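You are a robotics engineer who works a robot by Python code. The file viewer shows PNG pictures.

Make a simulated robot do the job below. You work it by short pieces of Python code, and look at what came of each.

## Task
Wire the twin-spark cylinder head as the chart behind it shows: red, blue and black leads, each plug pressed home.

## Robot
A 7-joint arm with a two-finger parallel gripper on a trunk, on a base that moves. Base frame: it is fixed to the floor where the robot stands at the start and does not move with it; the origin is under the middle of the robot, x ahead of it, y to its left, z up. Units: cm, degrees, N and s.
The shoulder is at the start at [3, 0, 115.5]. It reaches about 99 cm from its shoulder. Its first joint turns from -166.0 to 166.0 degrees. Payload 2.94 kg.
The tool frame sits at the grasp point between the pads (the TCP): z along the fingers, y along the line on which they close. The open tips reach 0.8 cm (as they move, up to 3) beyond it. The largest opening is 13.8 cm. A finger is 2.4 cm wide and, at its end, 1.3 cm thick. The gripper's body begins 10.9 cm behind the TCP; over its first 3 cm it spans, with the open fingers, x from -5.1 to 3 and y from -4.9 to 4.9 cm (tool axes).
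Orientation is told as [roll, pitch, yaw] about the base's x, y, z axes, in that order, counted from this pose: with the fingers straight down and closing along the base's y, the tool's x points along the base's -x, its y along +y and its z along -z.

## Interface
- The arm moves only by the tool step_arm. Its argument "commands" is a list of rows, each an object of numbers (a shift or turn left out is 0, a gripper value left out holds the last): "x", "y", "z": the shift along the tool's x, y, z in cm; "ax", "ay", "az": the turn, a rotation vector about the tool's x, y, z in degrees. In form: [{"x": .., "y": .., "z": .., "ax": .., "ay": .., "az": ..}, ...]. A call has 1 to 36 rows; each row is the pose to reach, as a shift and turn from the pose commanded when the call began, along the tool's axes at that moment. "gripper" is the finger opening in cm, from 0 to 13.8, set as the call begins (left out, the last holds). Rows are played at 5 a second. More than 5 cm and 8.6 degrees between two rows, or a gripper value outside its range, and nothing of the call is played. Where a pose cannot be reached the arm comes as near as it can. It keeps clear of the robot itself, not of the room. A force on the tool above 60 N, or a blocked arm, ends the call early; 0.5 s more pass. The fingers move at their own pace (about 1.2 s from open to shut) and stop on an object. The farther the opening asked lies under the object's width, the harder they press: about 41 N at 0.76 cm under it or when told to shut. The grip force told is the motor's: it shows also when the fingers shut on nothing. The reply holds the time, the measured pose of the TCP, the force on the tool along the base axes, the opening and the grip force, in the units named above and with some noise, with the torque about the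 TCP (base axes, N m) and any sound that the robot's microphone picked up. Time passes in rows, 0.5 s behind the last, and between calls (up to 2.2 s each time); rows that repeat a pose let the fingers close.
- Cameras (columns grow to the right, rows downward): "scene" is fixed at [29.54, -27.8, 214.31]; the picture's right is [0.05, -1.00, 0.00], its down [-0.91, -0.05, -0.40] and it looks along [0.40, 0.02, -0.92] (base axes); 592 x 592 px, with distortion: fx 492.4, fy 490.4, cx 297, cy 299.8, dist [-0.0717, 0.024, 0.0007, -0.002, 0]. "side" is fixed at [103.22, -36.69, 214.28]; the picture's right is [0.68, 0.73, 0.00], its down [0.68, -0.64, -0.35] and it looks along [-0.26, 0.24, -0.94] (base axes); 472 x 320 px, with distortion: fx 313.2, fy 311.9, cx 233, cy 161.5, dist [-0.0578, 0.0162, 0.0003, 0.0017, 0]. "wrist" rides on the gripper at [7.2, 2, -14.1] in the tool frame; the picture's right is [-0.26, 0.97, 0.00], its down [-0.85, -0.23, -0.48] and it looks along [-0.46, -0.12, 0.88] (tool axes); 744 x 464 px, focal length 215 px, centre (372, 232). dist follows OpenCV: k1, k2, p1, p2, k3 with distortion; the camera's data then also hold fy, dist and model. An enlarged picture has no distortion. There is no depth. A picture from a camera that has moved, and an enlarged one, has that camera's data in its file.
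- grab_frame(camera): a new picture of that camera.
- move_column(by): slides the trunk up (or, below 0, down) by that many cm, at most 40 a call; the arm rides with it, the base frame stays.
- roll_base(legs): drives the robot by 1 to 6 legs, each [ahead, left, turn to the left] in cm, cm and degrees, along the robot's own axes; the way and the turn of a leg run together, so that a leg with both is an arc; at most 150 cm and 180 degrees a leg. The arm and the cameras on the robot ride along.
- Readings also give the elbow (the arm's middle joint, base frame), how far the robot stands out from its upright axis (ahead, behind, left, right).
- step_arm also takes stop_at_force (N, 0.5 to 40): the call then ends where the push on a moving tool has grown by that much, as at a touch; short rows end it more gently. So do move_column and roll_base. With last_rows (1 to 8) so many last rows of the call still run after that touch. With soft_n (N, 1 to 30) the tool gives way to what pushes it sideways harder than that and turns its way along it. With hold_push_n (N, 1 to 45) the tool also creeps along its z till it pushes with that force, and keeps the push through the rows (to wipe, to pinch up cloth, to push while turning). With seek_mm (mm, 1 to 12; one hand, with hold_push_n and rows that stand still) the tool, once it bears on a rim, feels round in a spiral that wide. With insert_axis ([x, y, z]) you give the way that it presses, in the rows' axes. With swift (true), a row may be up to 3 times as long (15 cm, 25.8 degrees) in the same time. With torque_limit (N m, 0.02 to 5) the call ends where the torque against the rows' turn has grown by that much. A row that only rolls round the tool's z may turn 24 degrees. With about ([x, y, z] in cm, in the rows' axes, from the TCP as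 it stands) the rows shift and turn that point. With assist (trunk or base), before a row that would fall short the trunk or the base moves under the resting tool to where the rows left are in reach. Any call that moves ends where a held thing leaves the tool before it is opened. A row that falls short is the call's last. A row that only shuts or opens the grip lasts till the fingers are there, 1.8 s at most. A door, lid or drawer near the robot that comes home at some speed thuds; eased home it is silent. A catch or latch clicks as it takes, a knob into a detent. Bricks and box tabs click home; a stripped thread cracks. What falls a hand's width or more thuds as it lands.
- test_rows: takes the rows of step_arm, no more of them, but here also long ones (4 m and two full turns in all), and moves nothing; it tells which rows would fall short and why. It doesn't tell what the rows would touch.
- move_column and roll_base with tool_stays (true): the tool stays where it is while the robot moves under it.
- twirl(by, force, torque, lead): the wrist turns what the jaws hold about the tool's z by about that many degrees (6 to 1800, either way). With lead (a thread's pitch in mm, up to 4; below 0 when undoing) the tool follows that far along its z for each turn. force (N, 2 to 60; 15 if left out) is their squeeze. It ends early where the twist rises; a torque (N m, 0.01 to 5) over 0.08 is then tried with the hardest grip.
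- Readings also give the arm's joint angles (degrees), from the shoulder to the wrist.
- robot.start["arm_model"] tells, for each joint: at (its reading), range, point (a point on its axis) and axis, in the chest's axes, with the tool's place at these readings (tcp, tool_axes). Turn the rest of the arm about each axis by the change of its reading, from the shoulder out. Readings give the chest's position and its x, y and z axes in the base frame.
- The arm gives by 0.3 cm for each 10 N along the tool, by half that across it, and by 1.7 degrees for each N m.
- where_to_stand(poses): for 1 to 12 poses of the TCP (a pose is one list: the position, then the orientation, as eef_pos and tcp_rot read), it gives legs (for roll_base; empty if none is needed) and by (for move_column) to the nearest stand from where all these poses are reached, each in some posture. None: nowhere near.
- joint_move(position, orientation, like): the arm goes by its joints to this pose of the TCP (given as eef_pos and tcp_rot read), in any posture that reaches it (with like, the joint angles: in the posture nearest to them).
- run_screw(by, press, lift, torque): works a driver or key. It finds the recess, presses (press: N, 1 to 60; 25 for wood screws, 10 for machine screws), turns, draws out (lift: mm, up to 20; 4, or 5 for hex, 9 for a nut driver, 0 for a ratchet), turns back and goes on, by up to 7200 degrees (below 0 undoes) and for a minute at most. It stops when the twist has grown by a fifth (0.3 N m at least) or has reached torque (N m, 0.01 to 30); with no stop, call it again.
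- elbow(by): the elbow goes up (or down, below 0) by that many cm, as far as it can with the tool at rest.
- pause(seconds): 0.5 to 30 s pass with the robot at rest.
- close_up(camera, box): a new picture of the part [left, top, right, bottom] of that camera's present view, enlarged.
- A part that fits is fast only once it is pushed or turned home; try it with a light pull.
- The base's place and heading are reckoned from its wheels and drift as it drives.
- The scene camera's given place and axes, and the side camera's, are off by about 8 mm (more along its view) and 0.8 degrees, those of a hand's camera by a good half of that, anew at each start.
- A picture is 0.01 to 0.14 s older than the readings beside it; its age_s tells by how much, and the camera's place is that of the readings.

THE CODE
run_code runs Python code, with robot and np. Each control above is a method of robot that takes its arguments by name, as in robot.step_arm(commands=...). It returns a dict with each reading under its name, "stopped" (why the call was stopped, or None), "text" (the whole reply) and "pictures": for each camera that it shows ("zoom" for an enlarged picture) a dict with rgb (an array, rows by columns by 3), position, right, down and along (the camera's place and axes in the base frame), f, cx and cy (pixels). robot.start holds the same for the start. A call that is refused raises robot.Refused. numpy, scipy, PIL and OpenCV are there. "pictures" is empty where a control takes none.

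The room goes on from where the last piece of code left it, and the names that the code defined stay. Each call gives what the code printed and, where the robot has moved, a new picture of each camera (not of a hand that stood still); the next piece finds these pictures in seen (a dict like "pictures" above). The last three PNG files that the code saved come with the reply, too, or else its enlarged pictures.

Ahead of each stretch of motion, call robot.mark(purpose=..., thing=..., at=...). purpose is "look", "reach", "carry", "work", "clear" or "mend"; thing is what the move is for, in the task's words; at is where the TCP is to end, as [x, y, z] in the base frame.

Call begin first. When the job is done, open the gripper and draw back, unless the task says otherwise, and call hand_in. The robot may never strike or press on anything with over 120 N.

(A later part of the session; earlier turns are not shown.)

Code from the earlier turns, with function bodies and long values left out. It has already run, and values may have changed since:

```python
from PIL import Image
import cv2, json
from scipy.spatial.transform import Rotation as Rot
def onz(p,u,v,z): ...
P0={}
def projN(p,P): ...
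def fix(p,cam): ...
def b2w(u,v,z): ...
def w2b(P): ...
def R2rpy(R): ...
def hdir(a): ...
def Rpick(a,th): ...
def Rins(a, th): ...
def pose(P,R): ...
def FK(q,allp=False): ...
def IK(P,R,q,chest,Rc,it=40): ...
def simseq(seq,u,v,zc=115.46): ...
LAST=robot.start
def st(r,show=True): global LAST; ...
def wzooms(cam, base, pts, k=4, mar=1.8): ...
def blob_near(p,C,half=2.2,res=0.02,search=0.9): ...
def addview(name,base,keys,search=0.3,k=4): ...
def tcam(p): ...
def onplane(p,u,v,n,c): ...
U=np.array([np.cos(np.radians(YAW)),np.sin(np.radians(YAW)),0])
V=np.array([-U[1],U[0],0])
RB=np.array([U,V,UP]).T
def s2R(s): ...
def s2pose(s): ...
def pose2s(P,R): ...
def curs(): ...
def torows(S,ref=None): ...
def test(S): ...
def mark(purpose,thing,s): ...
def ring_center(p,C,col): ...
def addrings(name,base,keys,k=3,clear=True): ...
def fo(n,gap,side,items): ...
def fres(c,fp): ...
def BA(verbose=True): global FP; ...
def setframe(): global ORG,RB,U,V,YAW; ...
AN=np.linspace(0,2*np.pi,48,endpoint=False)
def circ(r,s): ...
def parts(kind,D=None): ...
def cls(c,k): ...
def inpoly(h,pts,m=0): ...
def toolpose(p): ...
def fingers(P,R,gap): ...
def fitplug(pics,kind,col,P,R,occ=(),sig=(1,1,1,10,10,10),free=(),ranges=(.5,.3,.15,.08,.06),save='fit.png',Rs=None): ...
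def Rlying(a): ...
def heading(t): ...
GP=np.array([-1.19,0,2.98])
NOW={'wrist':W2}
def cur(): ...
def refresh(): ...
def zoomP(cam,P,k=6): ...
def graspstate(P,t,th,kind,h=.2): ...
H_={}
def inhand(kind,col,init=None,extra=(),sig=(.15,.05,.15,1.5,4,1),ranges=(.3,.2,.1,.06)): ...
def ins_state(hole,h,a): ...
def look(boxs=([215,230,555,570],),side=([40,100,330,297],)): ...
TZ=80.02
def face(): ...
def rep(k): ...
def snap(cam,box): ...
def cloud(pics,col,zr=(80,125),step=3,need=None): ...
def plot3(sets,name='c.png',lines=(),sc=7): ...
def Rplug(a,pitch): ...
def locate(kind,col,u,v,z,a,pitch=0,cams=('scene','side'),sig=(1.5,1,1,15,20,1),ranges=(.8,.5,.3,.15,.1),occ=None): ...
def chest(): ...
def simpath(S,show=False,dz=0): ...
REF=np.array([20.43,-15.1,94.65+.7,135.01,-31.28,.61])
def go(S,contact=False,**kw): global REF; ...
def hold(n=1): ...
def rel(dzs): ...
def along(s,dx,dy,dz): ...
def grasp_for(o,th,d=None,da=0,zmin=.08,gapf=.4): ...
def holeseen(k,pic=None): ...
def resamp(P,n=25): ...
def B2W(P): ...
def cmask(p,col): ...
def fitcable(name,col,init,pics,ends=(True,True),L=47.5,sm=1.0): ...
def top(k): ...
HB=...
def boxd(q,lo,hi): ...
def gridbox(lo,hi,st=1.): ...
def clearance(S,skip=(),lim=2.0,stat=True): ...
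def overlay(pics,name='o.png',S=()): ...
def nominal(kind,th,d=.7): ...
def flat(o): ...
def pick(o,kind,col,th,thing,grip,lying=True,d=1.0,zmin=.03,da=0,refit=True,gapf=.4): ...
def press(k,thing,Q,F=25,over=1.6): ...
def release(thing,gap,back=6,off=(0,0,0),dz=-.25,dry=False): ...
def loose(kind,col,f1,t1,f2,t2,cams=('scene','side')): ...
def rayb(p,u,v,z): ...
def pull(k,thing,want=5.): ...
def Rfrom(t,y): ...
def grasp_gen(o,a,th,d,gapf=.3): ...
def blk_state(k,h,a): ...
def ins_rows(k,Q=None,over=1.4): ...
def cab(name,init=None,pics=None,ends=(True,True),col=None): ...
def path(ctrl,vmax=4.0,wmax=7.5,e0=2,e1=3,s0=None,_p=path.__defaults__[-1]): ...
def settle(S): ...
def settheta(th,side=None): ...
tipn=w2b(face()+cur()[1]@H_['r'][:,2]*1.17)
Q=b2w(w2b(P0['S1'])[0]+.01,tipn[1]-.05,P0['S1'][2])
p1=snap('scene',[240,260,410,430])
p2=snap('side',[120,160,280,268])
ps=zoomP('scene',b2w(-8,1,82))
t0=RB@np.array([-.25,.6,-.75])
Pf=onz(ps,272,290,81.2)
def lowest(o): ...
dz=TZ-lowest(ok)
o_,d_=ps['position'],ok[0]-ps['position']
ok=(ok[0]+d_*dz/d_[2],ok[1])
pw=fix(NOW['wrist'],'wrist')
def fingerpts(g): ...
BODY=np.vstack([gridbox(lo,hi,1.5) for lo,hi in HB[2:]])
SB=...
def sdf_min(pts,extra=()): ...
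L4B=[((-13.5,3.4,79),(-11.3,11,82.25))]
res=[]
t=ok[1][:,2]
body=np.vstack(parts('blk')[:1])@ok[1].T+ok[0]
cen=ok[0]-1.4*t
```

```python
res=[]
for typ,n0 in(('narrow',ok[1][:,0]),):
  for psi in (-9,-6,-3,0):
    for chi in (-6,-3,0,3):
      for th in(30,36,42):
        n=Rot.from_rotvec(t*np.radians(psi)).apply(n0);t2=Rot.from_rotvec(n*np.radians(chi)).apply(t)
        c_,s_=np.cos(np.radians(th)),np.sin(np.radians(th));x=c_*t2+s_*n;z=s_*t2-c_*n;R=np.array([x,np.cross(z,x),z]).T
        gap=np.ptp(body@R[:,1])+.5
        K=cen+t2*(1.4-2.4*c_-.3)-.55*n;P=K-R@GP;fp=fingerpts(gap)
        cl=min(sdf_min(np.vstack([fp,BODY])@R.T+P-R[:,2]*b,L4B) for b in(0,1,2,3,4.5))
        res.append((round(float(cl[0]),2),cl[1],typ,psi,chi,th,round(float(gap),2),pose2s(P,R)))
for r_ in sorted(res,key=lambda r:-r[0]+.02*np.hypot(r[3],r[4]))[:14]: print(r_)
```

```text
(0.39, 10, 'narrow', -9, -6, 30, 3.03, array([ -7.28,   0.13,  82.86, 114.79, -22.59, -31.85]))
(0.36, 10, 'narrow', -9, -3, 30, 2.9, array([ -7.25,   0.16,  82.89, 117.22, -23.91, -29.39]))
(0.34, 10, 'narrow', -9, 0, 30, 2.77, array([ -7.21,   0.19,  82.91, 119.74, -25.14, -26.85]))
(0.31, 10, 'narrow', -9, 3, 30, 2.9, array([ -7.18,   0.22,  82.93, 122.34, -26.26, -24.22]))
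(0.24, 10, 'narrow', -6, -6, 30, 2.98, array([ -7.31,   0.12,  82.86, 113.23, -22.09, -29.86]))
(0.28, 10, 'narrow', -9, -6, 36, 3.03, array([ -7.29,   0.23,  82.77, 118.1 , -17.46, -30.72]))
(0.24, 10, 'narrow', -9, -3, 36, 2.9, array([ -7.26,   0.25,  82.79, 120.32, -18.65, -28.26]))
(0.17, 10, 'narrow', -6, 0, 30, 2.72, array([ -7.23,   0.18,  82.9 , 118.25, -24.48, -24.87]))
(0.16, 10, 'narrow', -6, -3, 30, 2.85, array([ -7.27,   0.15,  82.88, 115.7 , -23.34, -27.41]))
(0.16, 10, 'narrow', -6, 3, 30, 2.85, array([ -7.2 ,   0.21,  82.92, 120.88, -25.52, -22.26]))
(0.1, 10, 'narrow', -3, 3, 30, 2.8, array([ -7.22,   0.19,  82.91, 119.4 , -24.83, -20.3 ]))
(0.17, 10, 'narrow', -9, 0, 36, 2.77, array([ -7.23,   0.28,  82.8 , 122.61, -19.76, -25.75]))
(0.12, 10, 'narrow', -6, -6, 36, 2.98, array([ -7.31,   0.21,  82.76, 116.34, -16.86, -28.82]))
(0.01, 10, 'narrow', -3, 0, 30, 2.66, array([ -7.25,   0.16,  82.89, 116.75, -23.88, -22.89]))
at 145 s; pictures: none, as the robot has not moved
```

```python
def cand(o,typ,psi,chi,th,d=.55,gapf=.6,mar=.5):
    t=o[1][:,2];body=parts('blk')[0]@o[1].T+o[0];cen=o[0]-1.4*t
    n0=o[1][:,0] if typ=='narrow' else -o[1][:,1]
    n=Rot.from_rotvec(t*np.radians(psi)).apply(n0);t2=Rot.from_rotvec(n*np.radians(chi)).apply(t)
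    c_,s_=np.cos(np.radians(th)),np.sin(np.radians(th));x=c_*t2+s_*n;z=s_*t2-c_*n;R=np.array([x,np.cross(z,x),z]).T
    gap=np.ptp(body@R[:,1])+mar
    K=cen+t2*(1.4-2.4*c_-gapf)-d*n;P=K-R@GP;fp=fingerpts(gap)
    cl=min(sdf_min(np.vstack([fp,BODY])@R.T+P-R[:,2]*b,L4B) for b in(0,1,2,3,4.5))
    return (round(float(cl[0]),2),cl[1],typ,psi,chi,th,round(float(gap),2),pose2s(P,R))
res=[cand(ok,'flat',psi,chi,th) for psi in(0,4,8,12) for chi in(4,8,12,16) for th in(54,60)]
for r_ in sorted(res,key=lambda r:-r[0]+.02*np.hypot(r[3],r[4]))[:12]: print(r_)
```

```text
(0.16, 5, 'flat', 0, 4, 54, 2.08, array([ -7.24,   1.  ,  83.1 , 186.88, -47.72, -46.74]))
(0.15, 5, 'flat', 0, 4, 60, 2.08, array([ -7.26,   1.13,  82.93, 192.9 , -43.44, -42.44]))
(0.17, 0, 'flat', 4, 4, 54, 2.21, array([ -7.22,   0.98,  83.08, 183.96, -45.18, -46.51]))
(0.21, 5, 'flat', 4, 8, 54, 2.38, array([ -7.24,   1.01,  83.1 , 186.39, -46.82, -41.53]))
(0.13, 0, 'flat', 4, 4, 60, 2.21, array([ -7.23,   1.11,  82.91, 189.72, -40.9 , -42.58]))
(0.22, 0, 'flat', 8, 8, 54, 2.51, array([ -7.22,   0.99,  83.08, 183.49, -44.28, -41.27]))
(0.16, 5, 'flat', 4, 8, 60, 2.38, array([ -7.25,   1.13,  82.92, 191.76, -42.19, -37.76]))
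(0.14, 5, 'flat', 0, 8, 54, 2.25, array([ -7.27,   1.03,  83.12, 189.43, -49.36, -41.59]))
(0.2, 0, 'flat', 8, 8, 60, 2.51, array([ -7.22,   1.1 ,  82.9 , 188.62, -39.65, -37.83]))
(0.15, 0, 'flat', 8, 4, 54, 2.34, array([ -7.2 ,   0.96,  83.05, 181.14, -42.66, -46.12]))
(0.31, 0, 'flat', 12, 12, 54, 2.78, array([ -7.21,   1.  ,  83.07, 183.18, -43.21, -35.93]))
(0.29, 0, 'flat', 12, 12, 60, 2.78, array([ -7.22,   1.1 ,  82.89, 187.66, -38.26, -33.01]))
at 145 s; pictures: none, as the robot has not moved
```

```python
cd=cand(ok,'flat',4,8,60,d=.4,gapf=.55);print(cd);g=cd[-1];hv=along(g,0,0,-5)
S=path([[13,11,106,95,-25,0],[-2,14,108,130,-5,0],[-13,4,101,172,-10,-22],along(g,0,0,-10)+[0,0,1,0,5,0],hv],e0=2);print(len(S));clearance(S);clearance([g])
for i in range(12,len(S)+1,3): simpath(S[:i])
simpath(np.vstack([S,g]));test(np.vstack([S,along(g,0,0,-3),g]))
```

```text
(0.13, 0, 'flat', 4, 8, 60, 2.38, array([ -7.37,   1.08,  82.83, 191.76, -42.19, -37.76]))
23
  clearance: {}
  clearance: {'K1/tips': (0.5, 0), 'K1/fingers': (0.5, 0), 'head/tips': (0.8, 0), 'head/fingers': (1.3, 0), 'studs/tips': (0.5, 0), 'studs/fingers': (0.9, 0)}
  ik end [-22.  -2. -11. 130.   5.  38.  34.] worst err 0.0 min margin 17 elbow [-45.   0. 151.]
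  ik end [-19.  -4. -30. 144.  39.  31. -34.] worst err 0.0 min margin 3 elbow [-46.  -1. 152.]
  ik end [  -3.   20.  -42.  143.   73.   55. -108.] worst err 0.0 min margin 2 elbow [-32.  -1. 148.]
  ik end [  16.   47.  -32.  131.   80.   75. -140.] worst err 0.0 min margin 2 elbow [-20.  -9. 138.]
  ik end [  15.   56.  -24.  128.   91.   74. -148.] worst err 0.0 min margin 2 elbow [-16.  -9. 133.]
25 rows: every row is in reach
at 145 s; pictures: scene, wrist, side
```

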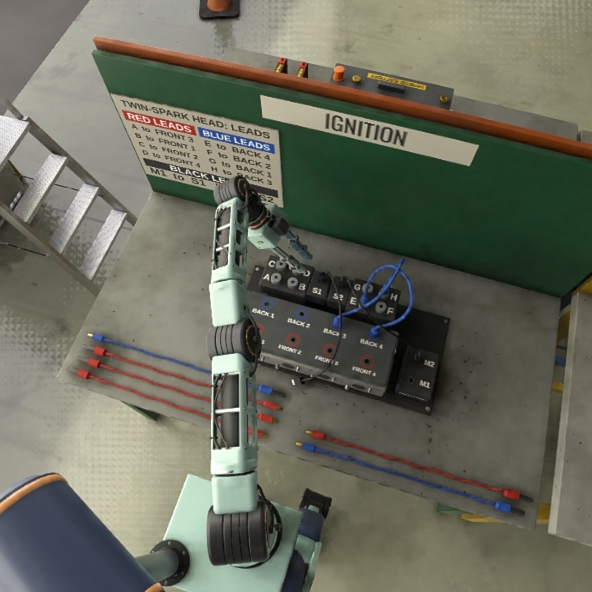

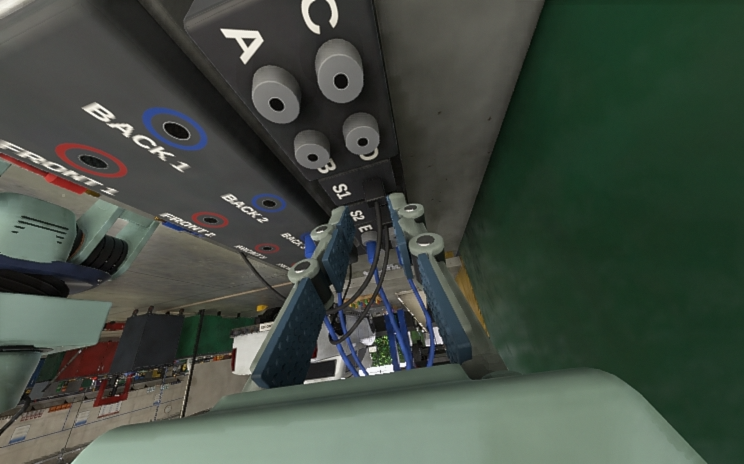

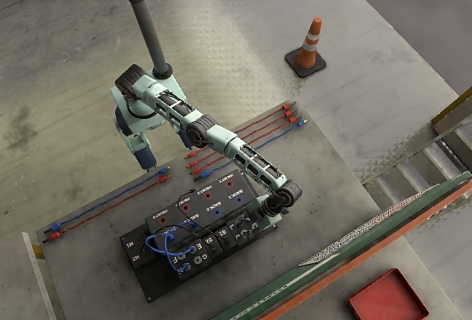

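```python
mark('reach','black lead other plug',hv);go(settle(S),gripper=2.4)
pz=zoomP('wrist',ok[0]);ps=zoomP('scene',ok[0])
ok2=fitplug([pz],'blk','k',ok[0],ok[1],sig=(.3,.3,.3,3,3,3),ranges=(.6,.4,.25,.15,.08),occ=fingers(*cur(),LAST['finger_gap']))
print(w2b(ok2[0]),RB.T@ok2[1],lowest(ok2))
Image.fromarray(pz['rgb']).save('a.png')
```

```text
t 149.9 stop None | bench [-11.29  -4.65  86.45] rot [38.0, -42.3, -2.1] F [-0.2, 0.5, 0.5] T [-0.02, -0.04, 0.02] gap 2.39 0.1 q [20.4, 52.4, -25.5, 128.4, 83.0, 74.4, -146.5]
   > joints allow a turn about the tool's z of: [310.0, -30.0]
   now [ -9.24  -2.59  85.57 191.79 -42.36 -37.92] err [ 0.11 -0.13 -0.19  0.03 -0.17 -0.16]
fit blk n 77 med px 0.15 dx [-0.14  0.08  0.09  0.46 -0.66 -2.57] sd [0.01 0.04 0.04 0.4  0.15 0.24] {}
[-7.71  1.97 81.22] [[-0.65  0.76 -0.1 ]
 [ 0.56  0.56  0.62]
 [ 0.52  0.35 -0.78]] 79.88652552055946
at 150 s; pictures: scene, wrist, side, fit.png, a.png
```

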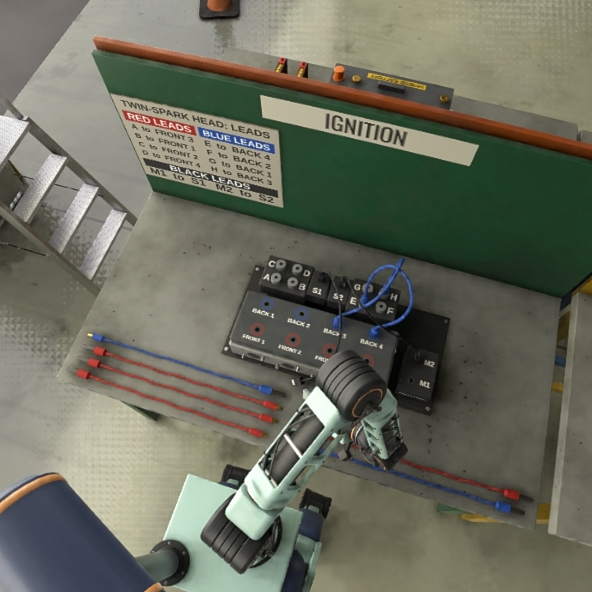

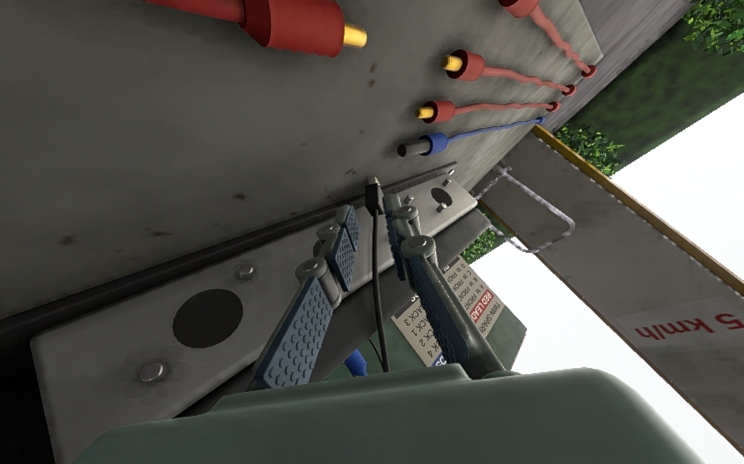

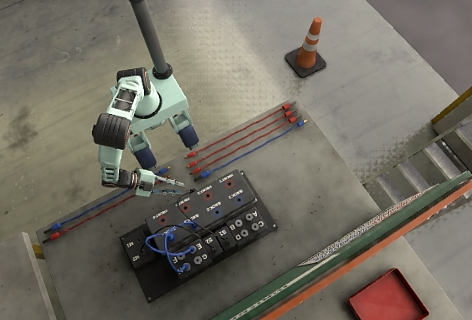

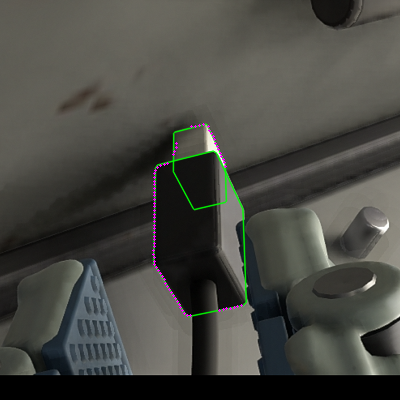

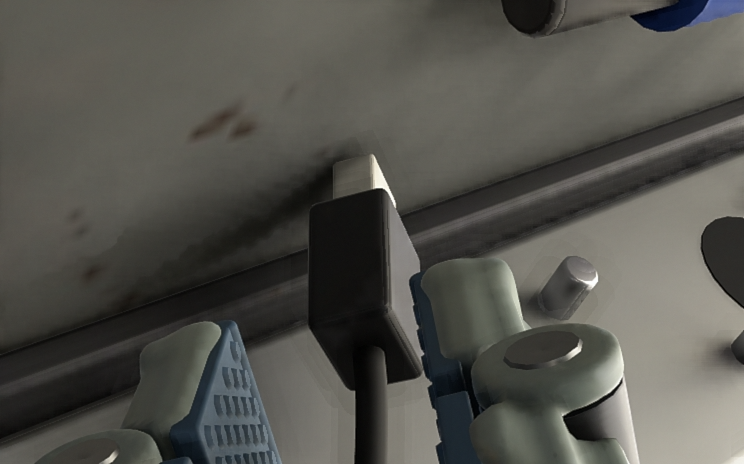

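```python
cd=cand(ok2,'flat',2,8,60,d=.4,gapf=.55);print(cd);g=cd[-1]
S=path([along(g,0,0,-2.5),g],vmax=1.2,e0=1,e1=2)
mark('reach','black lead other plug',g);r=go(S,contact=True,stop_at_force=5)
if not r['stopped']:
    go(hold(2),contact=True,gripper=.3)
    P,R=cur();t=R@np.array([.5,0,.866]);y=np.cross(R[:,1],t);y*=np.sign(y@ok2[1][:,1])
    p0=ok2[0]-R[:,1]*((ok2[0]-P)@R[:,1])
    o=inhand('blk','k',init=(p0,Rfrom(t,y)),sig=(.3,.15,.3,3,6,2));print(H_['r'])
    Image.fromarray(H_['pic']['rgb']).save('a.png')
```

```text
(0.05, 0, 'flat', 2, 8, 60, 2.32, array([ -7.26,   1.14,  82.74, 196.33, -44.97, -36.3 ]))
t 152.3 stop None | bench [-9.32 -1.23 83.64] rot [36.2, -44.6, 2.4] F [-0.5, 0.9, 0.0] T [-0.01, -0.01, 0.04] gap 2.39 0.1 q [18.1, 56.5, -20.5, 126.6, 88.5, 71.8, -151.1]
   > joints allow a turn about the tool's z of: [320.0, -20.0]
   now [ -7.36   1.15  82.68 196.22 -44.64 -36.11] err [-0.1   0.01 -0.06 -0.11  0.33  0.19]
t 153.3 stop None | bench [-9.35 -1.2  83.67] rot [36.2, -44.6, 2.4] F [0.1, 0.7, 0.4] T [0.01, -0.01, 0.01] gap 1.54 40.6 q [18.1, 56.4, -20.5, 126.6, 88.5, 71.8, -151.1]
   > mean force: [-0.34, 0.18, 0.59]
   > joints allow a turn about the tool's z of: [320.0, -20.0]
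   now [ -7.39   1.17  82.71 196.2  -44.64 -36.13] err [-0.13  0.03 -0.03 -0.14  0.33  0.17]
fit blk n 44 med px 0.49 dx [-0.09  0.09 -0.02 -3.91 -5.17 -0.56] sd [0.02 0.01 0.04 0.31 0.52 0.31] {}
in hand [-0.18  0.09  4.28] tip [0.31 0.16 5.34] theta 65.1 side 3.2 | world face [-7.64  1.97 81.29] tip [-7.62  2.68 80.36]
[[ 0.01 -0.91  0.42]
 [ 1.    0.04  0.06]
 [-0.07  0.42  0.91]]
at 153 s; pictures: scene, wrist, side, fit.png, a.png
```

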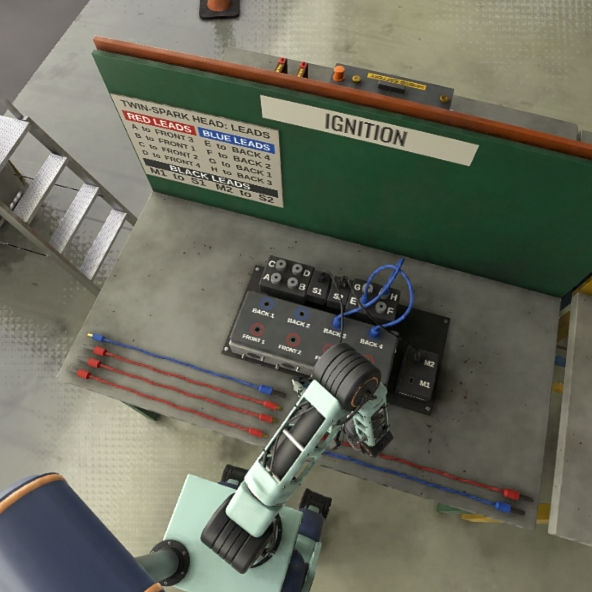

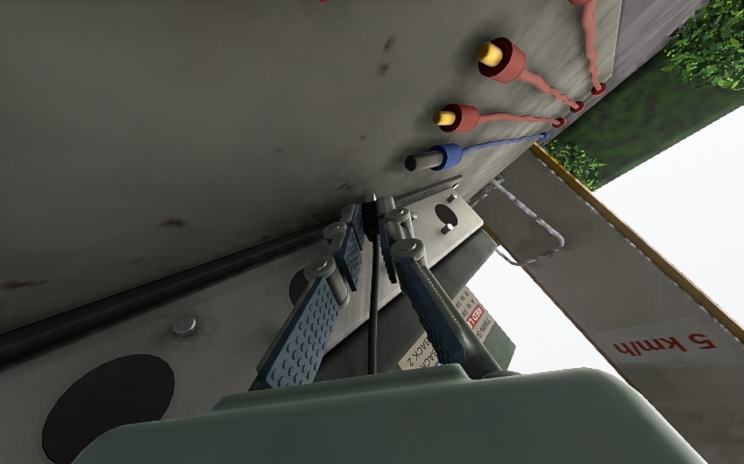

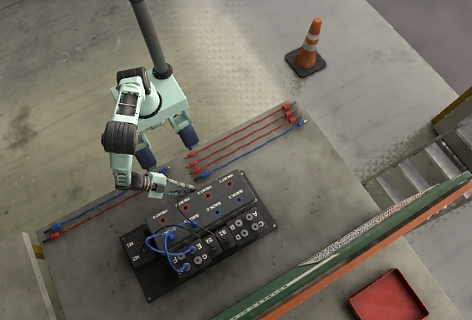

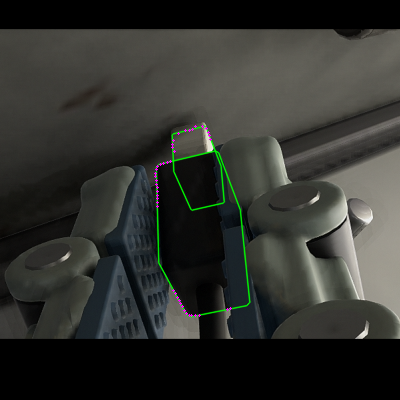

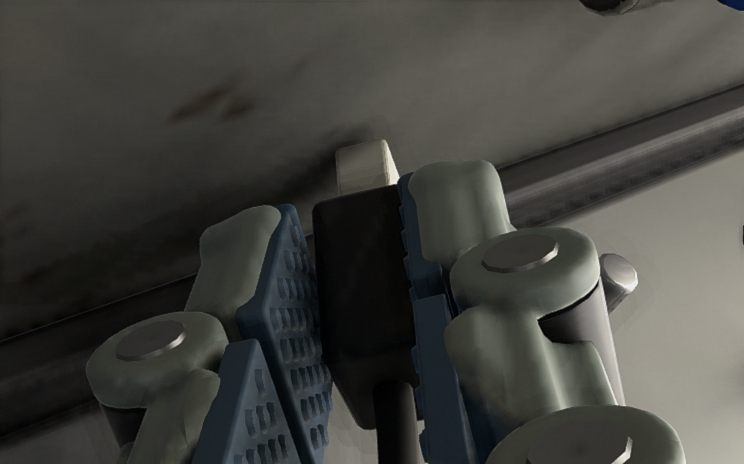

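```python
e=blk_state('M1',1.17+1.1,180);c=REF.copy();print(e)
S=path([c+[-2.5,-2.5,4,0,3,3],[-10,-11,96,190,-25,-18],[-6,-26,97.5,183,-22,-2],e+[-1,0,4.5,0,0,0],e],vmax=3.0);print(len(S));clearance(S,skip=('K1',));simpath(S)
print(S[:,:3].round(1).tolist())
r=robot.test_rows(commands=torows(S,s2pose(REF)));print(r['text'])
```

```text
[  0.86 -28.02  89.86 179.19 -24.85   3.54]
17
  clearance: {'head/tips': (0.9, 0), 'head/fingers': (1.2, 0), 'studs/tips': (0.2, 0), 'studs/fingers': (1.5, 0)}
  ik end [   5.   38.  -40.  117.   82.   34. -104.] worst err 0.0 min margin 12 elbow [-23.  -4. 142.]
[[-7.7, 0.7, 83.5], [-8.4, -0.4, 84.9], [-9.1, -2.2, 87.0], [-9.4, -4.2, 89.0], [-9.6, -6.4, 90.8], [-9.5, -8.7, 92.5], [-9.3, -11.2, 94.0], [-8.9, -13.9, 95.2], [-8.3, -16.6, 96.0], [-7.5, -19.3, 96.5], [-6.4, -22.0, 96.7], [-4.9, -24.5, 96.4], [-2.9, -26.4, 95.5], [-0.9, -27.6, 93.8], [0.2, -27.9, 91.9], [0.7, -28.0, 90.6], [0.9, -28.0, 89.9]]
every row is in reach
at 153 s; pictures: scene, wrist, side
```

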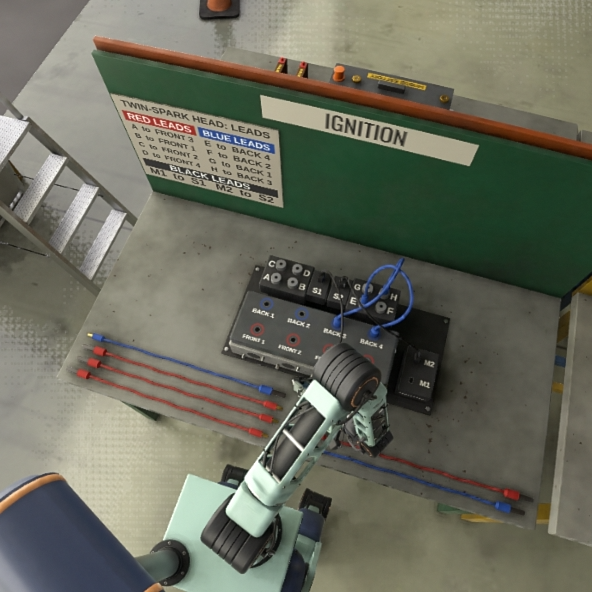

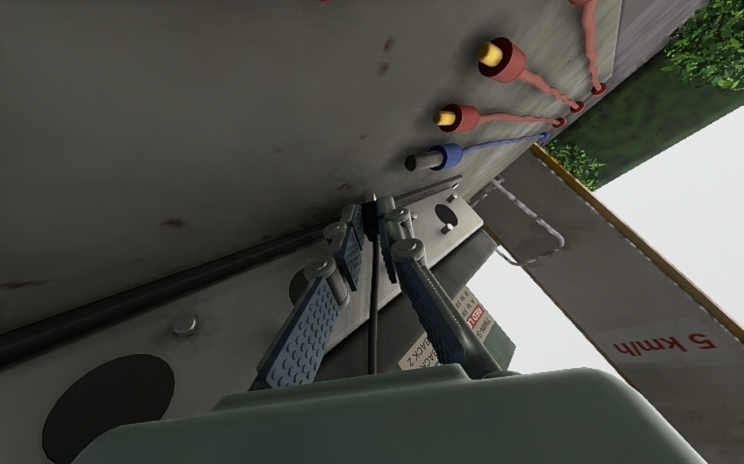

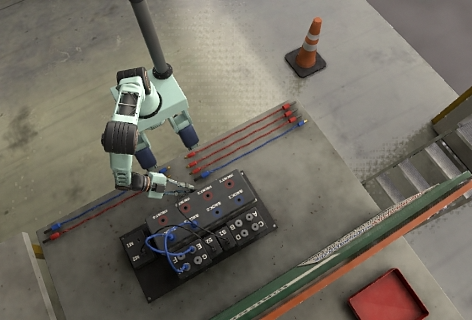

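```python
S=path([c+[-4,-2,3,0,2,2],[-10.5,-11,96,190,-25,-18],[-6,-26,97.5,183,-22,-2],e+[-1,0,4.5,0,0,0],e],vmax=3.0)
def fine(S,gap,held=True):
    pts=np.vstack([fingerpts(gap),BODY]+([p@H_['r'].T+H_['p'] for p in parts(H_['kind'])] if held else []));out=[]
    for s in S:
        P,R=s2pose(s);d=sdf_min(pts@R.T+P);out.append((round(float(d[0]),1),d[1]))
    print(out);return min(out)[0]
if fine(S,1.54)>.25:
    mark('carry','black lead to M1',e);go(settle(S))
    o=inhand('blk','k',extra=('side',));print(heading(o[1][:,1]))
    Q=holeseen('M1')
    Image.fromarray(H_['pic']['rgb']).save('a.png')
    p2=snap('side',[110,180,250,275]);Image.fromarray(p2['rgb']).save('b.png')
```

```text
[(0.5, 0), (1.6, 5), (3.3, 5), (3.8, 9), (4.3, 9), (4.5, 2), (4.1, 2), (3.7, 2), (3.4, 2), (2.8, 2), (2.1, 2), (2.9, 2), (4.0, 2), (4.5, 2), (3.2, 3), (1.8, 3), (1.1, 3)]
t 157.2 stop None | bench [ -1.67 -27.72  92.21] rot [-3.5, -24.6, -14.8] F [-0.6, 0.2, -0.3] T [0.0, 0.02, 0.02] gap 1.56 41.2 q [4.1, 38.2, -41.0, 117.3, 81.1, 34.2, -103.3]
   > joints allow a turn about the tool's z of: [270.0, -70.0]
   now [  0.65 -28.03  89.9  179.12 -24.43   3.5 ] err [-0.21 -0.01  0.04 -0.07  0.42 -0.04]
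fit blk n 95 med px 0.34 dx [ 0.14  0.02 -0.1   0.51  3.94  0.2 ] sd [0.   0.   0.01 0.22 0.28 0.21] {}
in hand [-0.04  0.11  4.18] tip [0.52 0.17 5.2 ] theta 61.2 side 2.8 | world face [  0.1  -27.98  88.33] tip [  0.01 -27.98  87.16]
359.32146636746813
hole M1 seen-map [0. 0.] dia 3.63 REJECTED
at 157 s; pictures: scene, wrist, side, fit.png, a.png, b.png
```

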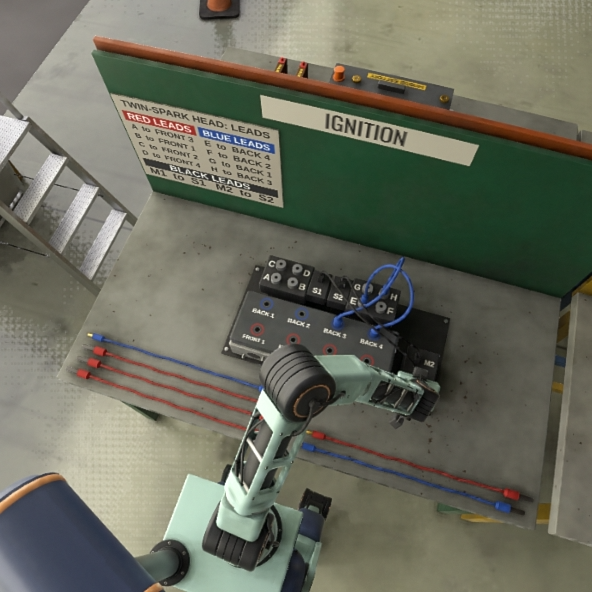

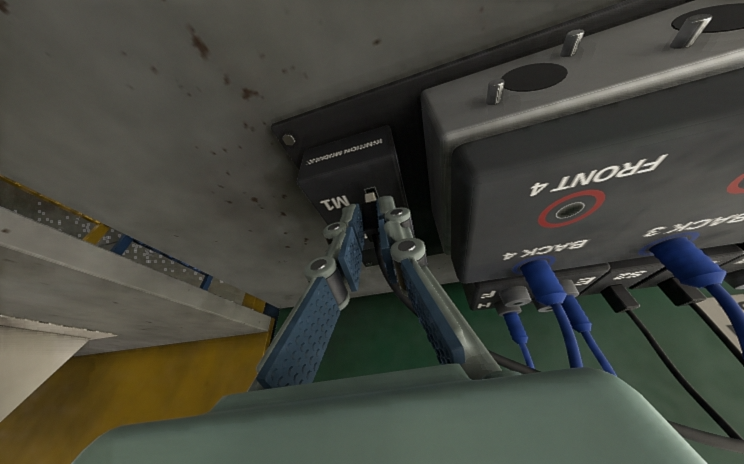

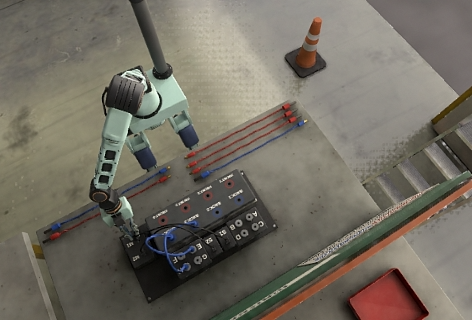

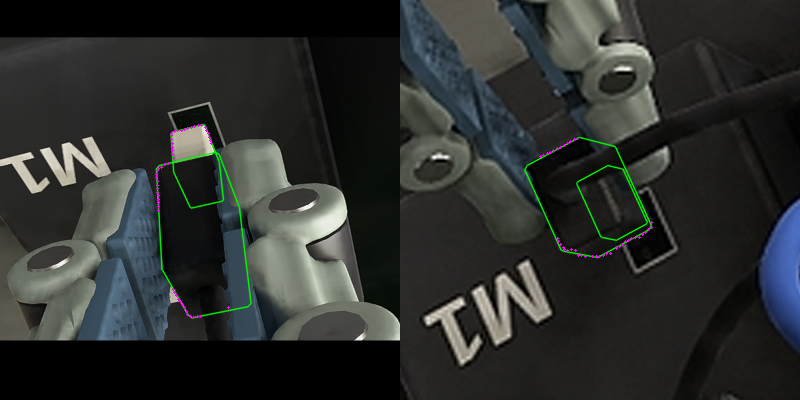

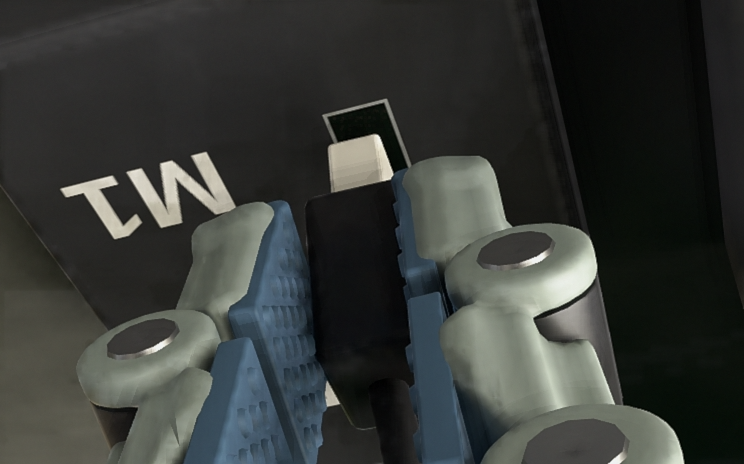

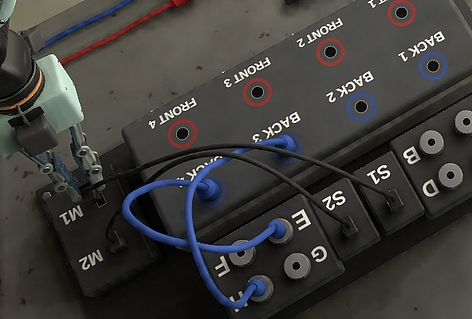

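```python
pz=H_['pic'];c1=onz(pz,323,116,P0['M1'][2]);c2=onz(pz,387,98,P0['M1'][2]);print(w2b(c1),w2b(c2),w2b(P0['M1']))
e=blk_state('M1',1.17+.3,H_['a']);print(e)
S=np.array([REF*.35+e*.65+[0,0,.15,0,0,0],e,e]);mark('work','black lead plug into M1',e-[0,0,1.47,0,0,0]);go(S)
o=inhand('blk','k',extra=('side',));print(heading(o[1][:,1]))
pz=H_['pic']
im=cv2.resize(pz['rgb'][60:260,260:480],None,fx=4,fy=4,interpolation=cv2.INTER_CUBIC);im=(255*(im/255.)**.6).astype(np.uint8)
uv=(projN(pz,np.array([P0['M1']+i*.75*U+j*.45*V for i,j in((1,1),(1,-1),(-1,-1),(-1,1))]))-[260,60])*4+1.5
cv2.polylines(im,[uv.round().astype(np.int32)],True,(255,0,0),1);Image.fromarray(im).save('a.png')
```

```text
[ -0.16 -28.56  85.98] [ -0.19 -27.5   85.98] [  0.49 -28.    85.98]
[  0.92 -28.05  89.06 179.68 -28.77   3.25]
t 158.2 stop None | bench [ -1.57 -27.78  91.07] rot [-3.3, -29.0, -14.1] F [-0.8, 1.1, -0.6] T [0.0, 0.0, 0.0] gap 1.56 41.1 q [8.4, 38.5, -37.2, 119.9, 93.4, 34.7, -117.5]
   > joints allow a turn about the tool's z of: [290.0, -50.0]
   now [  0.94 -28.05  89.12 179.8  -29.11   3.31] err [ 0.02  0.    0.06  0.12 -0.34  0.06]
fit blk n 77 med px 0.32 dx [ 0.   -0.02 -0.04  0.45  0.18  0.35] sd [0.01 0.   0.01 0.2  0.3  0.23] {}
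in hand [-0.04  0.09  4.14] tip [0.53 0.15 5.16] theta 61.0 side 2.6 | world face [  0.5  -28.02  87.54] tip [  0.5  -28.03  86.37]
359.5614797230596
at 159 s; pictures: scene, wrist, side, fit.png, a.png
```

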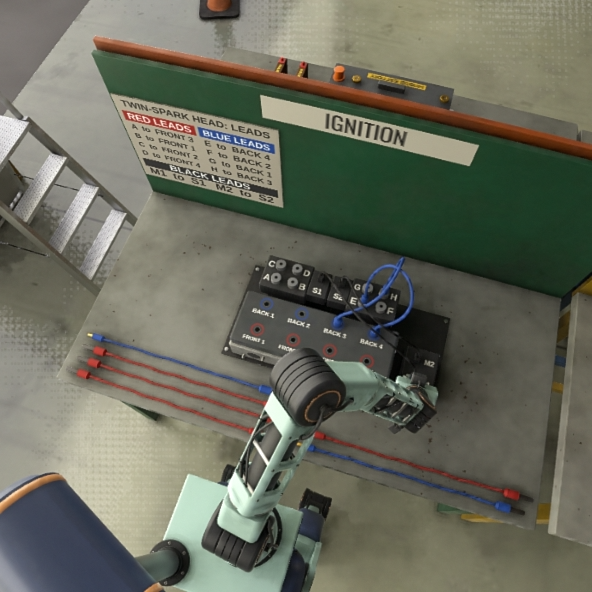

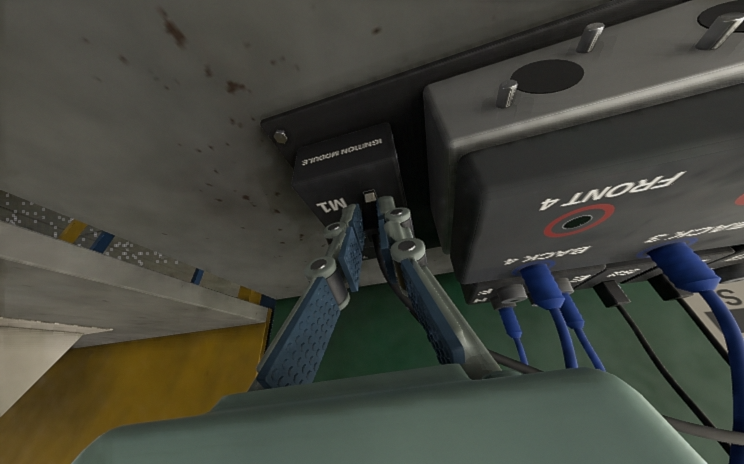

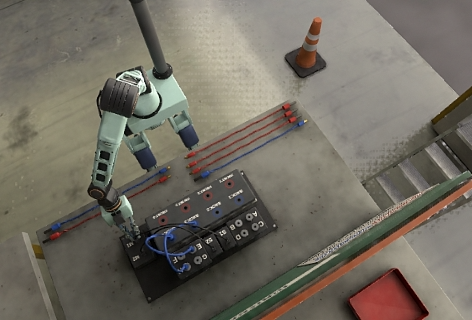

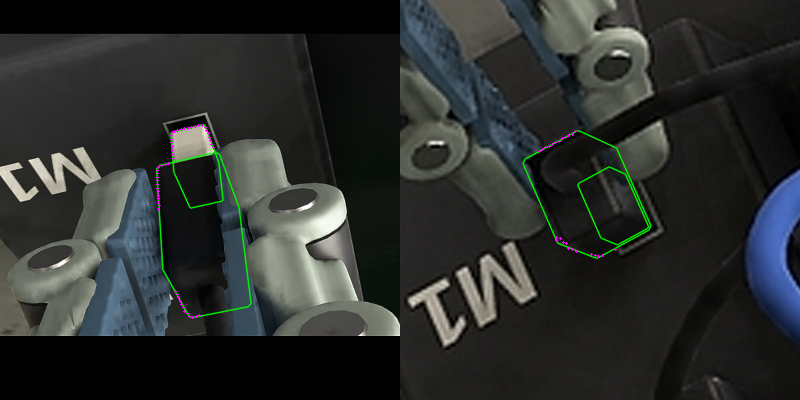

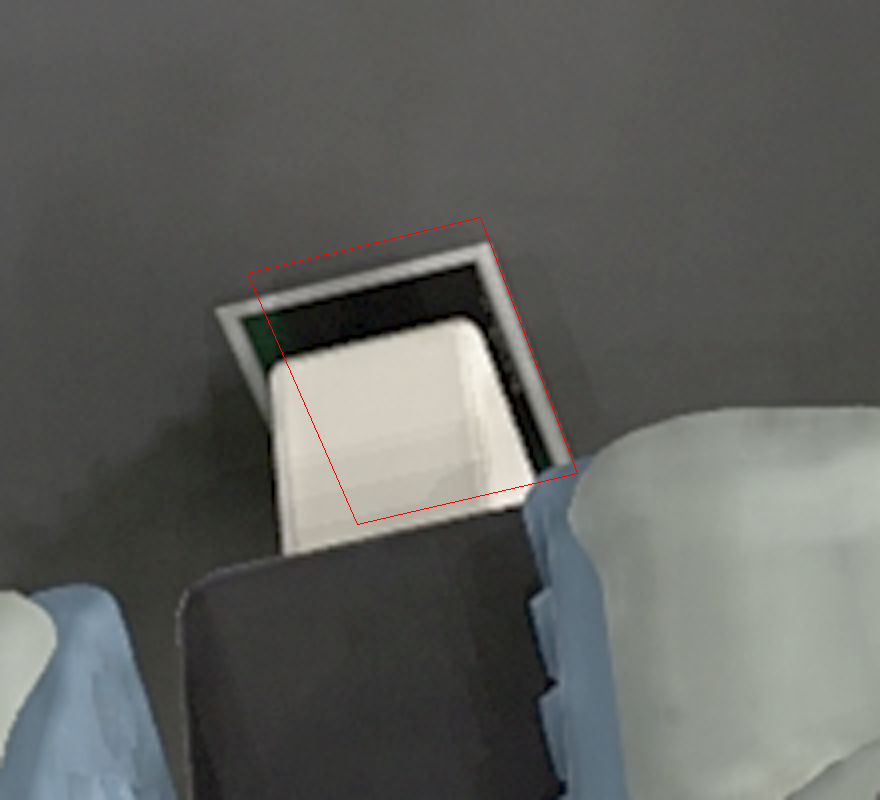

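```python
S=rel([-.3,-.7,-1.1,-1.5,-1.9,-2.3,-2.7,-3.0])
r=go(S,contact=True,stop_at_force=22);rep('M1')
if 'snap' in r['text'] and face()[2]-P0['M1'][2]<.35:
    if pull('M1','black lead plug in M1',want=5):
        release('black lead plug in M1',2.45,back=8,off=(-1.5,-.5,0))
p1=snap('scene',[270,235,450,415]);p2=snap('side',[105,175,265,283]);pw=fix(NOW['wrist'],'wrist')
Image.fromarray(p1['rgb']).save('a.png');Image.fromarray(p2['rgb']).save('b.png')
```

```text
t 160.7 stop stopped in row 8: the force on the tool changed by as much as was asked; the commanded pose now lies on the row's line, as far along as the tool got | bench [ -1.64 -27.74  89.69] rot [-3.2, -29.7, -14.0] F [0.4, 0.8, 2.6] T [0.06, -0.05, 0.04] gap 1.56 40.7 q [9.7, 40.5, -35.8, 120.2, 98.4, 35.2, -122.4]
   > joints allow a turn about the tool's z of: [290.0, -50.0]
   > heard: snap
   > stopped in row 8: the force on the tool changed by as much as was asked; the commanded pose now lies on the row's line, as far along as the tool got
   now [  0.84 -28.03  87.58 179.81 -29.69   3.4 ] err [-0.1   0.02  1.46  0.01 -0.58  0.09]
   face rel hole [-0.08 -0.    0.02] force bench [0.2  0.87 2.6 ]
t 161.5 stop None | bench [ -1.61 -27.74  89.7 ] rot [-3.4, -29.2, -14.0] F [1.9, 0.2, -3.8] T [0.0, -0.04, 0.02] gap 1.56 40.9 q [9.4, 40.3, -35.9, 120.0, 97.4, 34.8, -121.4]
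   > mean force: [2.68, -0.67, -4.89]
   > joints allow a turn about the tool's z of: [290.0, -50.0]
   now [  0.93 -28.05  87.58 179.92 -29.21   3.57] err [ 0.1  -0.01 -0.42  0.11  0.48  0.17]
   face rel hole [ 0.01 -0.02  0.03] force bench [ 1.8   0.65 -3.8 ]
   HOLDS 0.01
  clearance: {}
t 163.3 stop None | bench [ -7.03 -27.91  96.69] rot [-3.4, -29.4, -14.0] F [-0.5, 1.2, 0.5] T [0.0, 0.03, -0.04] gap 2.5 0.2 q [7.7, 26.4, -42.8, 127.3, 81.9, 34.8, -114.2]
   > joints allow a turn about the tool's z of: [280.0, -60.0]
   now [ -4.56 -28.08  94.66 179.87 -29.3    3.42] err [ 0.06 -0.04 -0.03  0.06  0.39  0.01]
at 163 s; pictures: scene, wrist, side, a.png, b.png
```

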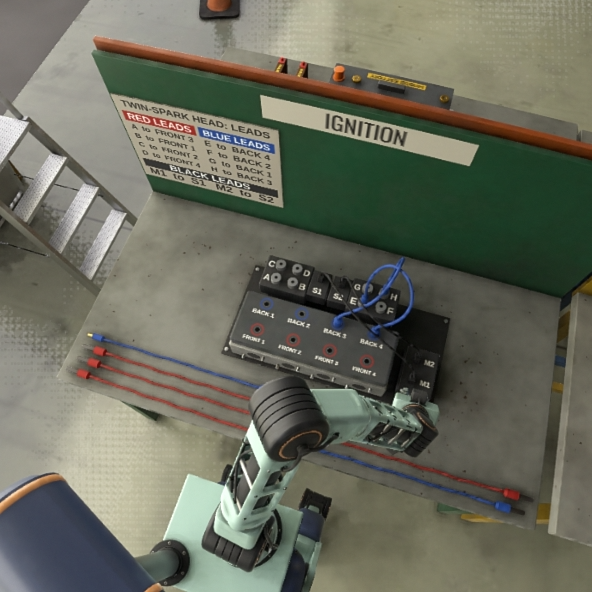

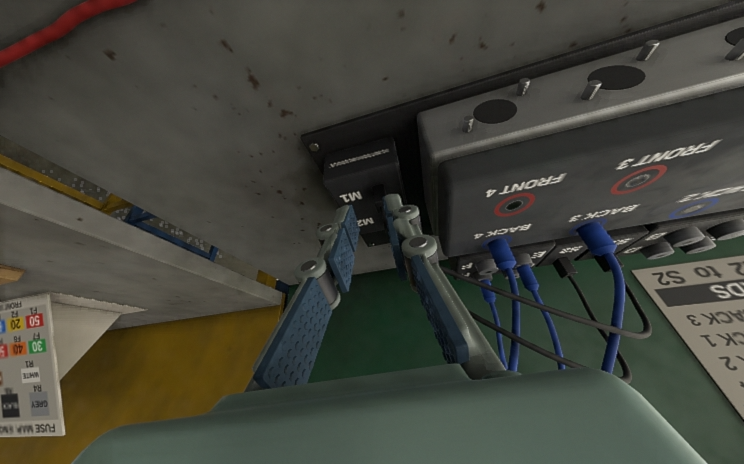

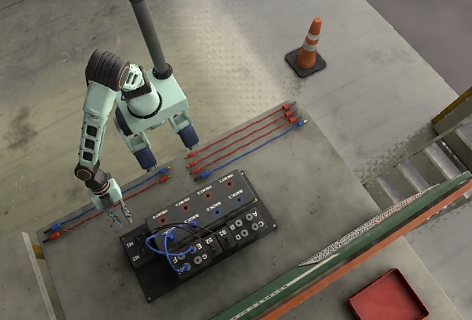

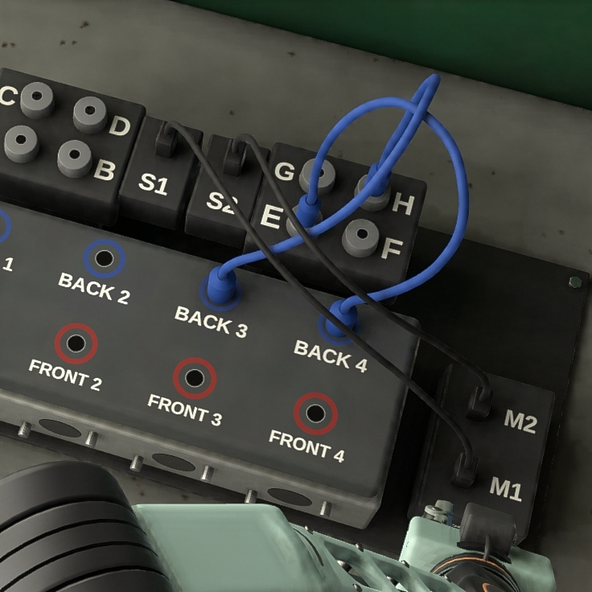

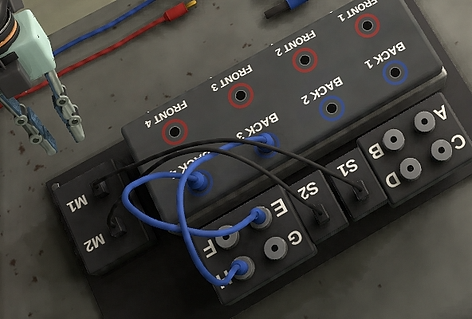

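```python
cab('HB3');cab('EB4');cab('K2')
cab('K1',[top('S1'),(18,1.5,99),(12,-4,103.5),(6,-11,103),(2,-21,97),top('M1')])
overlay([p1,p2])
for th in(50,56,62):
    nominal('pin',th)
    for a in(245,260,270,285):
        e=ins_state('F',0,a);print('F',th,a,end='');clearance([e,e+[0,0,2.7,0,0,0]],lim=2,stat=False)
for th in(52,60):
    nominal('pin',th)
    for a in(65,80,95,110):
        e=ins_state('G',0,a);print('G',th,a,end='');clearance([e,e+[0,0,2.7,0,0,0]],lim=1.5,stat=False)
```

```text
HB3 [[20.2, -14.9, 97.1], [21.3, -15.4, 102.9], [21.9, -16.1, 108.7], [19.3, -16.3, 113.9], [13.8, -15.4, 115.0], [9.8, -13.3, 111.3], [8.4, -10.4, 106.4], [8.0, -6.8, 101.7], [7.8, -5.1, 96.1]]
EB4 [[15.8, -10.1, 97.1], [16.6, -9.9, 103.0], [17.8, -11.3, 108.6], [17.4, -14.4, 113.6], [13.9, -18.5, 115.3], [9.4, -20.6, 112.3], [7.2, -19.2, 107.1], [7.2, -16.5, 101.8], [7.8, -15.0, 96.1]]
K2 [[19.5, -3.1, 94.8], [18.1, -4.0, 100.5], [14.5, -5.9, 104.7], [9.8, -8.8, 106.8], [6.4, -13.6, 106.3], [5.5, -18.3, 102.9], [5.7, -22.3, 98.5], [6.1, -26.7, 94.5], [6.5, -28.0, 88.8]]
K1 [[19.5, 2.9, 94.8], [17.6, 1.1, 100.0], [13.4, -2.1, 102.7], [9.2, -6.1, 103.8], [6.0, -11.0, 103.0], [4.2, -16.0, 100.5], [2.6, -21.0, 97.6], [1.2, -25.5, 94.0], [0.5, -27.9, 88.8]]
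F 50 245  clearance: {'EB4/palm': (-0.3, 1), 'EB4/box': (0.3, 1), 'HB3/tips': (1.6, 1), 'EB4/fingers': (1.1, 1)}
F 50 260  clearance: {'HB3/tips': (1.5, 1), 'HB3/fingers': (1.8, 0), 'EB4/palm': (1.5, 1), 'EB4/box': (2.0, 1)}
F 50 270  clearance: {'HB3/tips': (1.5, 0), 'HB3/fingers': (1.1, 0)}
F 50 285  clearance: {'HB3/tips': (1.3, 1), 'HB3/fingers': (0.3, 0)}
F 56 245  clearance: {'EB4/palm': (-1.1, 1), 'EB4/box': (-0.4, 1), 'EB4/wrist': (1.5, 0), 'HB3/tips': (1.6, 1), 'EB4/fingers': (1.1, 1)}
F 56 260  clearance: {'HB3/tips': (1.5, 1), 'HB3/fingers': (1.6, 0), 'EB4/palm': (0.4, 1), 'EB4/box': (0.8, 1)}
F 56 270  clearance: {'HB3/tips': (1.5, 1), 'HB3/fingers': (0.9, 0), 'EB4/palm': (1.7, 1), 'EB4/box': (1.7, 1)}
F 56 285  clearance: {'HB3/tips': (1.3, 1), 'HB3/fingers': (0.3, 0)}
F 62 245  clearance: {'EB4/palm': (-1.9, 1), 'EB4/box': (-0.9, 1), 'EB4/wrist': (0.6, 0), 'HB3/tips': (1.6, 1), 'EB4/fingers': (1.1, 1)}
F 62 260  clearance: {'HB3/tips': (1.4, 1), 'HB3/fingers': (1.3, 0), 'EB4/palm': (-0.5, 1), 'EB4/box': (-0.1, 1), 'EB4/wrist': (1.0, 0)}
F 62 270  clearance: {'HB3/tips': (1.5, 1), 'HB3/fingers': (0.7, 0), 'EB4/palm': (0.4, 1), 'EB4/box': (0.4, 1), 'EB4/wrist': (1.4, 0)}
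F 62 285  clearance: {'HB3/tips': (1.3, 1), 'HB3/fingers': (0.3, 0), 'HB3/palm': (1.4, 1), 'HB3/box': (1.4, 1), 'EB4/box': (1.3, 1)}
G 52 65  clearance: {'K2/fingers': (0.0, 0), 'EB4/tips': (1.4, 1)}
G 52 80  clearance: {'K2/fingers': (-0.7, 0), 'EB4/tips': (1.2, 1), 'EB4/fingers': (1.3, 1)}
G 52 95  clearance: {'EB4/tips': (1.0, 1), 'EB4/fingers': (0.3, 1), 'K2/fingers': (-1.1, 0), 'K1/fingers': (1.5, 0)}
G 52 110  clearance: {'EB4/tips': (0.8, 1), 'EB4/fingers': (-0.3, 1), 'K2/fingers': (-1.2, 0), 'K1/fingers': (1.1, 0)}
G 60 65  clearance: {'K2/fingers': (0.3, 0), 'EB4/tips': (1.4, 1)}
G 60 80  clearance: {'EB4/fingers': (1.0, 1), 'K2/fingers': (-0.3, 0), 'EB4/tips': (1.2, 1)}
G 60 95  clearance: {'EB4/tips': (1.0, 1), 'EB4/fingers': (0.0, 1), 'K2/fingers': (-0.7, 0)}
G 60 110  clearance: {'EB4/tips': (0.8, 1), 'EB4/fingers': (-0.4, 1), 'K2/fingers': (-1.0, 0)}
at 163 s; pictures: o.png
```

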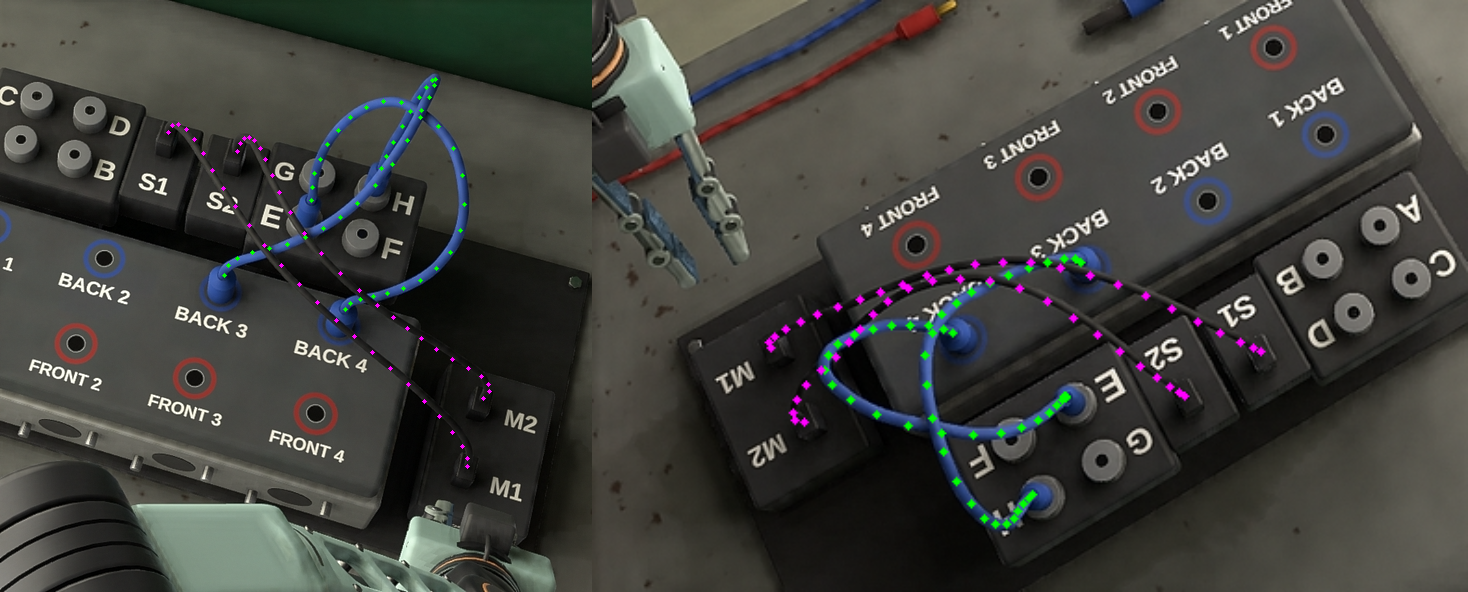

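```python
ob=locate('boot','b',-12.4,7.5,81.1,270,0,cams=('scene','side'),sig=(.1,.5,.5,4,2,1),ranges=(.4,.2,.1))
g=grasp_for(flat(ob),55,zmin=.03);hv=g+[0,0,4.5,0,0,0];print(g)
S=path([[-11,-24,102,190,-12,0],[-15,-6,104,220,15,0],[-13.5,9,97,262,48,0],hv+[0,0,4,0,0,0],hv],e0=1);print(len(S));clearance(S);clearance([g]);simpath(S);fine([hv,g],2.75,False)
print(robot.test_rows(commands=torows(S,s2pose(REF)))['text'])
```

```text
fit boot n 236 med px 0.41 dx [-0.02  0.01 -0.02 -0.07 -0.75  0.1 ] sd [0.02 0.01 0.01 0.15 0.45 1.  ] {}
face [-12.41   7.52  81.08] heading 269.9 pitch 0.8 tip [-12.41   3.59  81.03]
grasp depth 1.00
[-12.41   9.3   80.08 269.93  55.     0.  ]
20
  clearance: {}
  clearance: {}
  ik end [-71.  62. -35. 104.  -9.  61. -42.] worst err 0.0 min margin 21 elbow [-34.  31. 130.]
[(2.5, 11), (0.1, 0)]
every row is in reach
at 163 s; pictures: scene, wrist, side, fit.png
```

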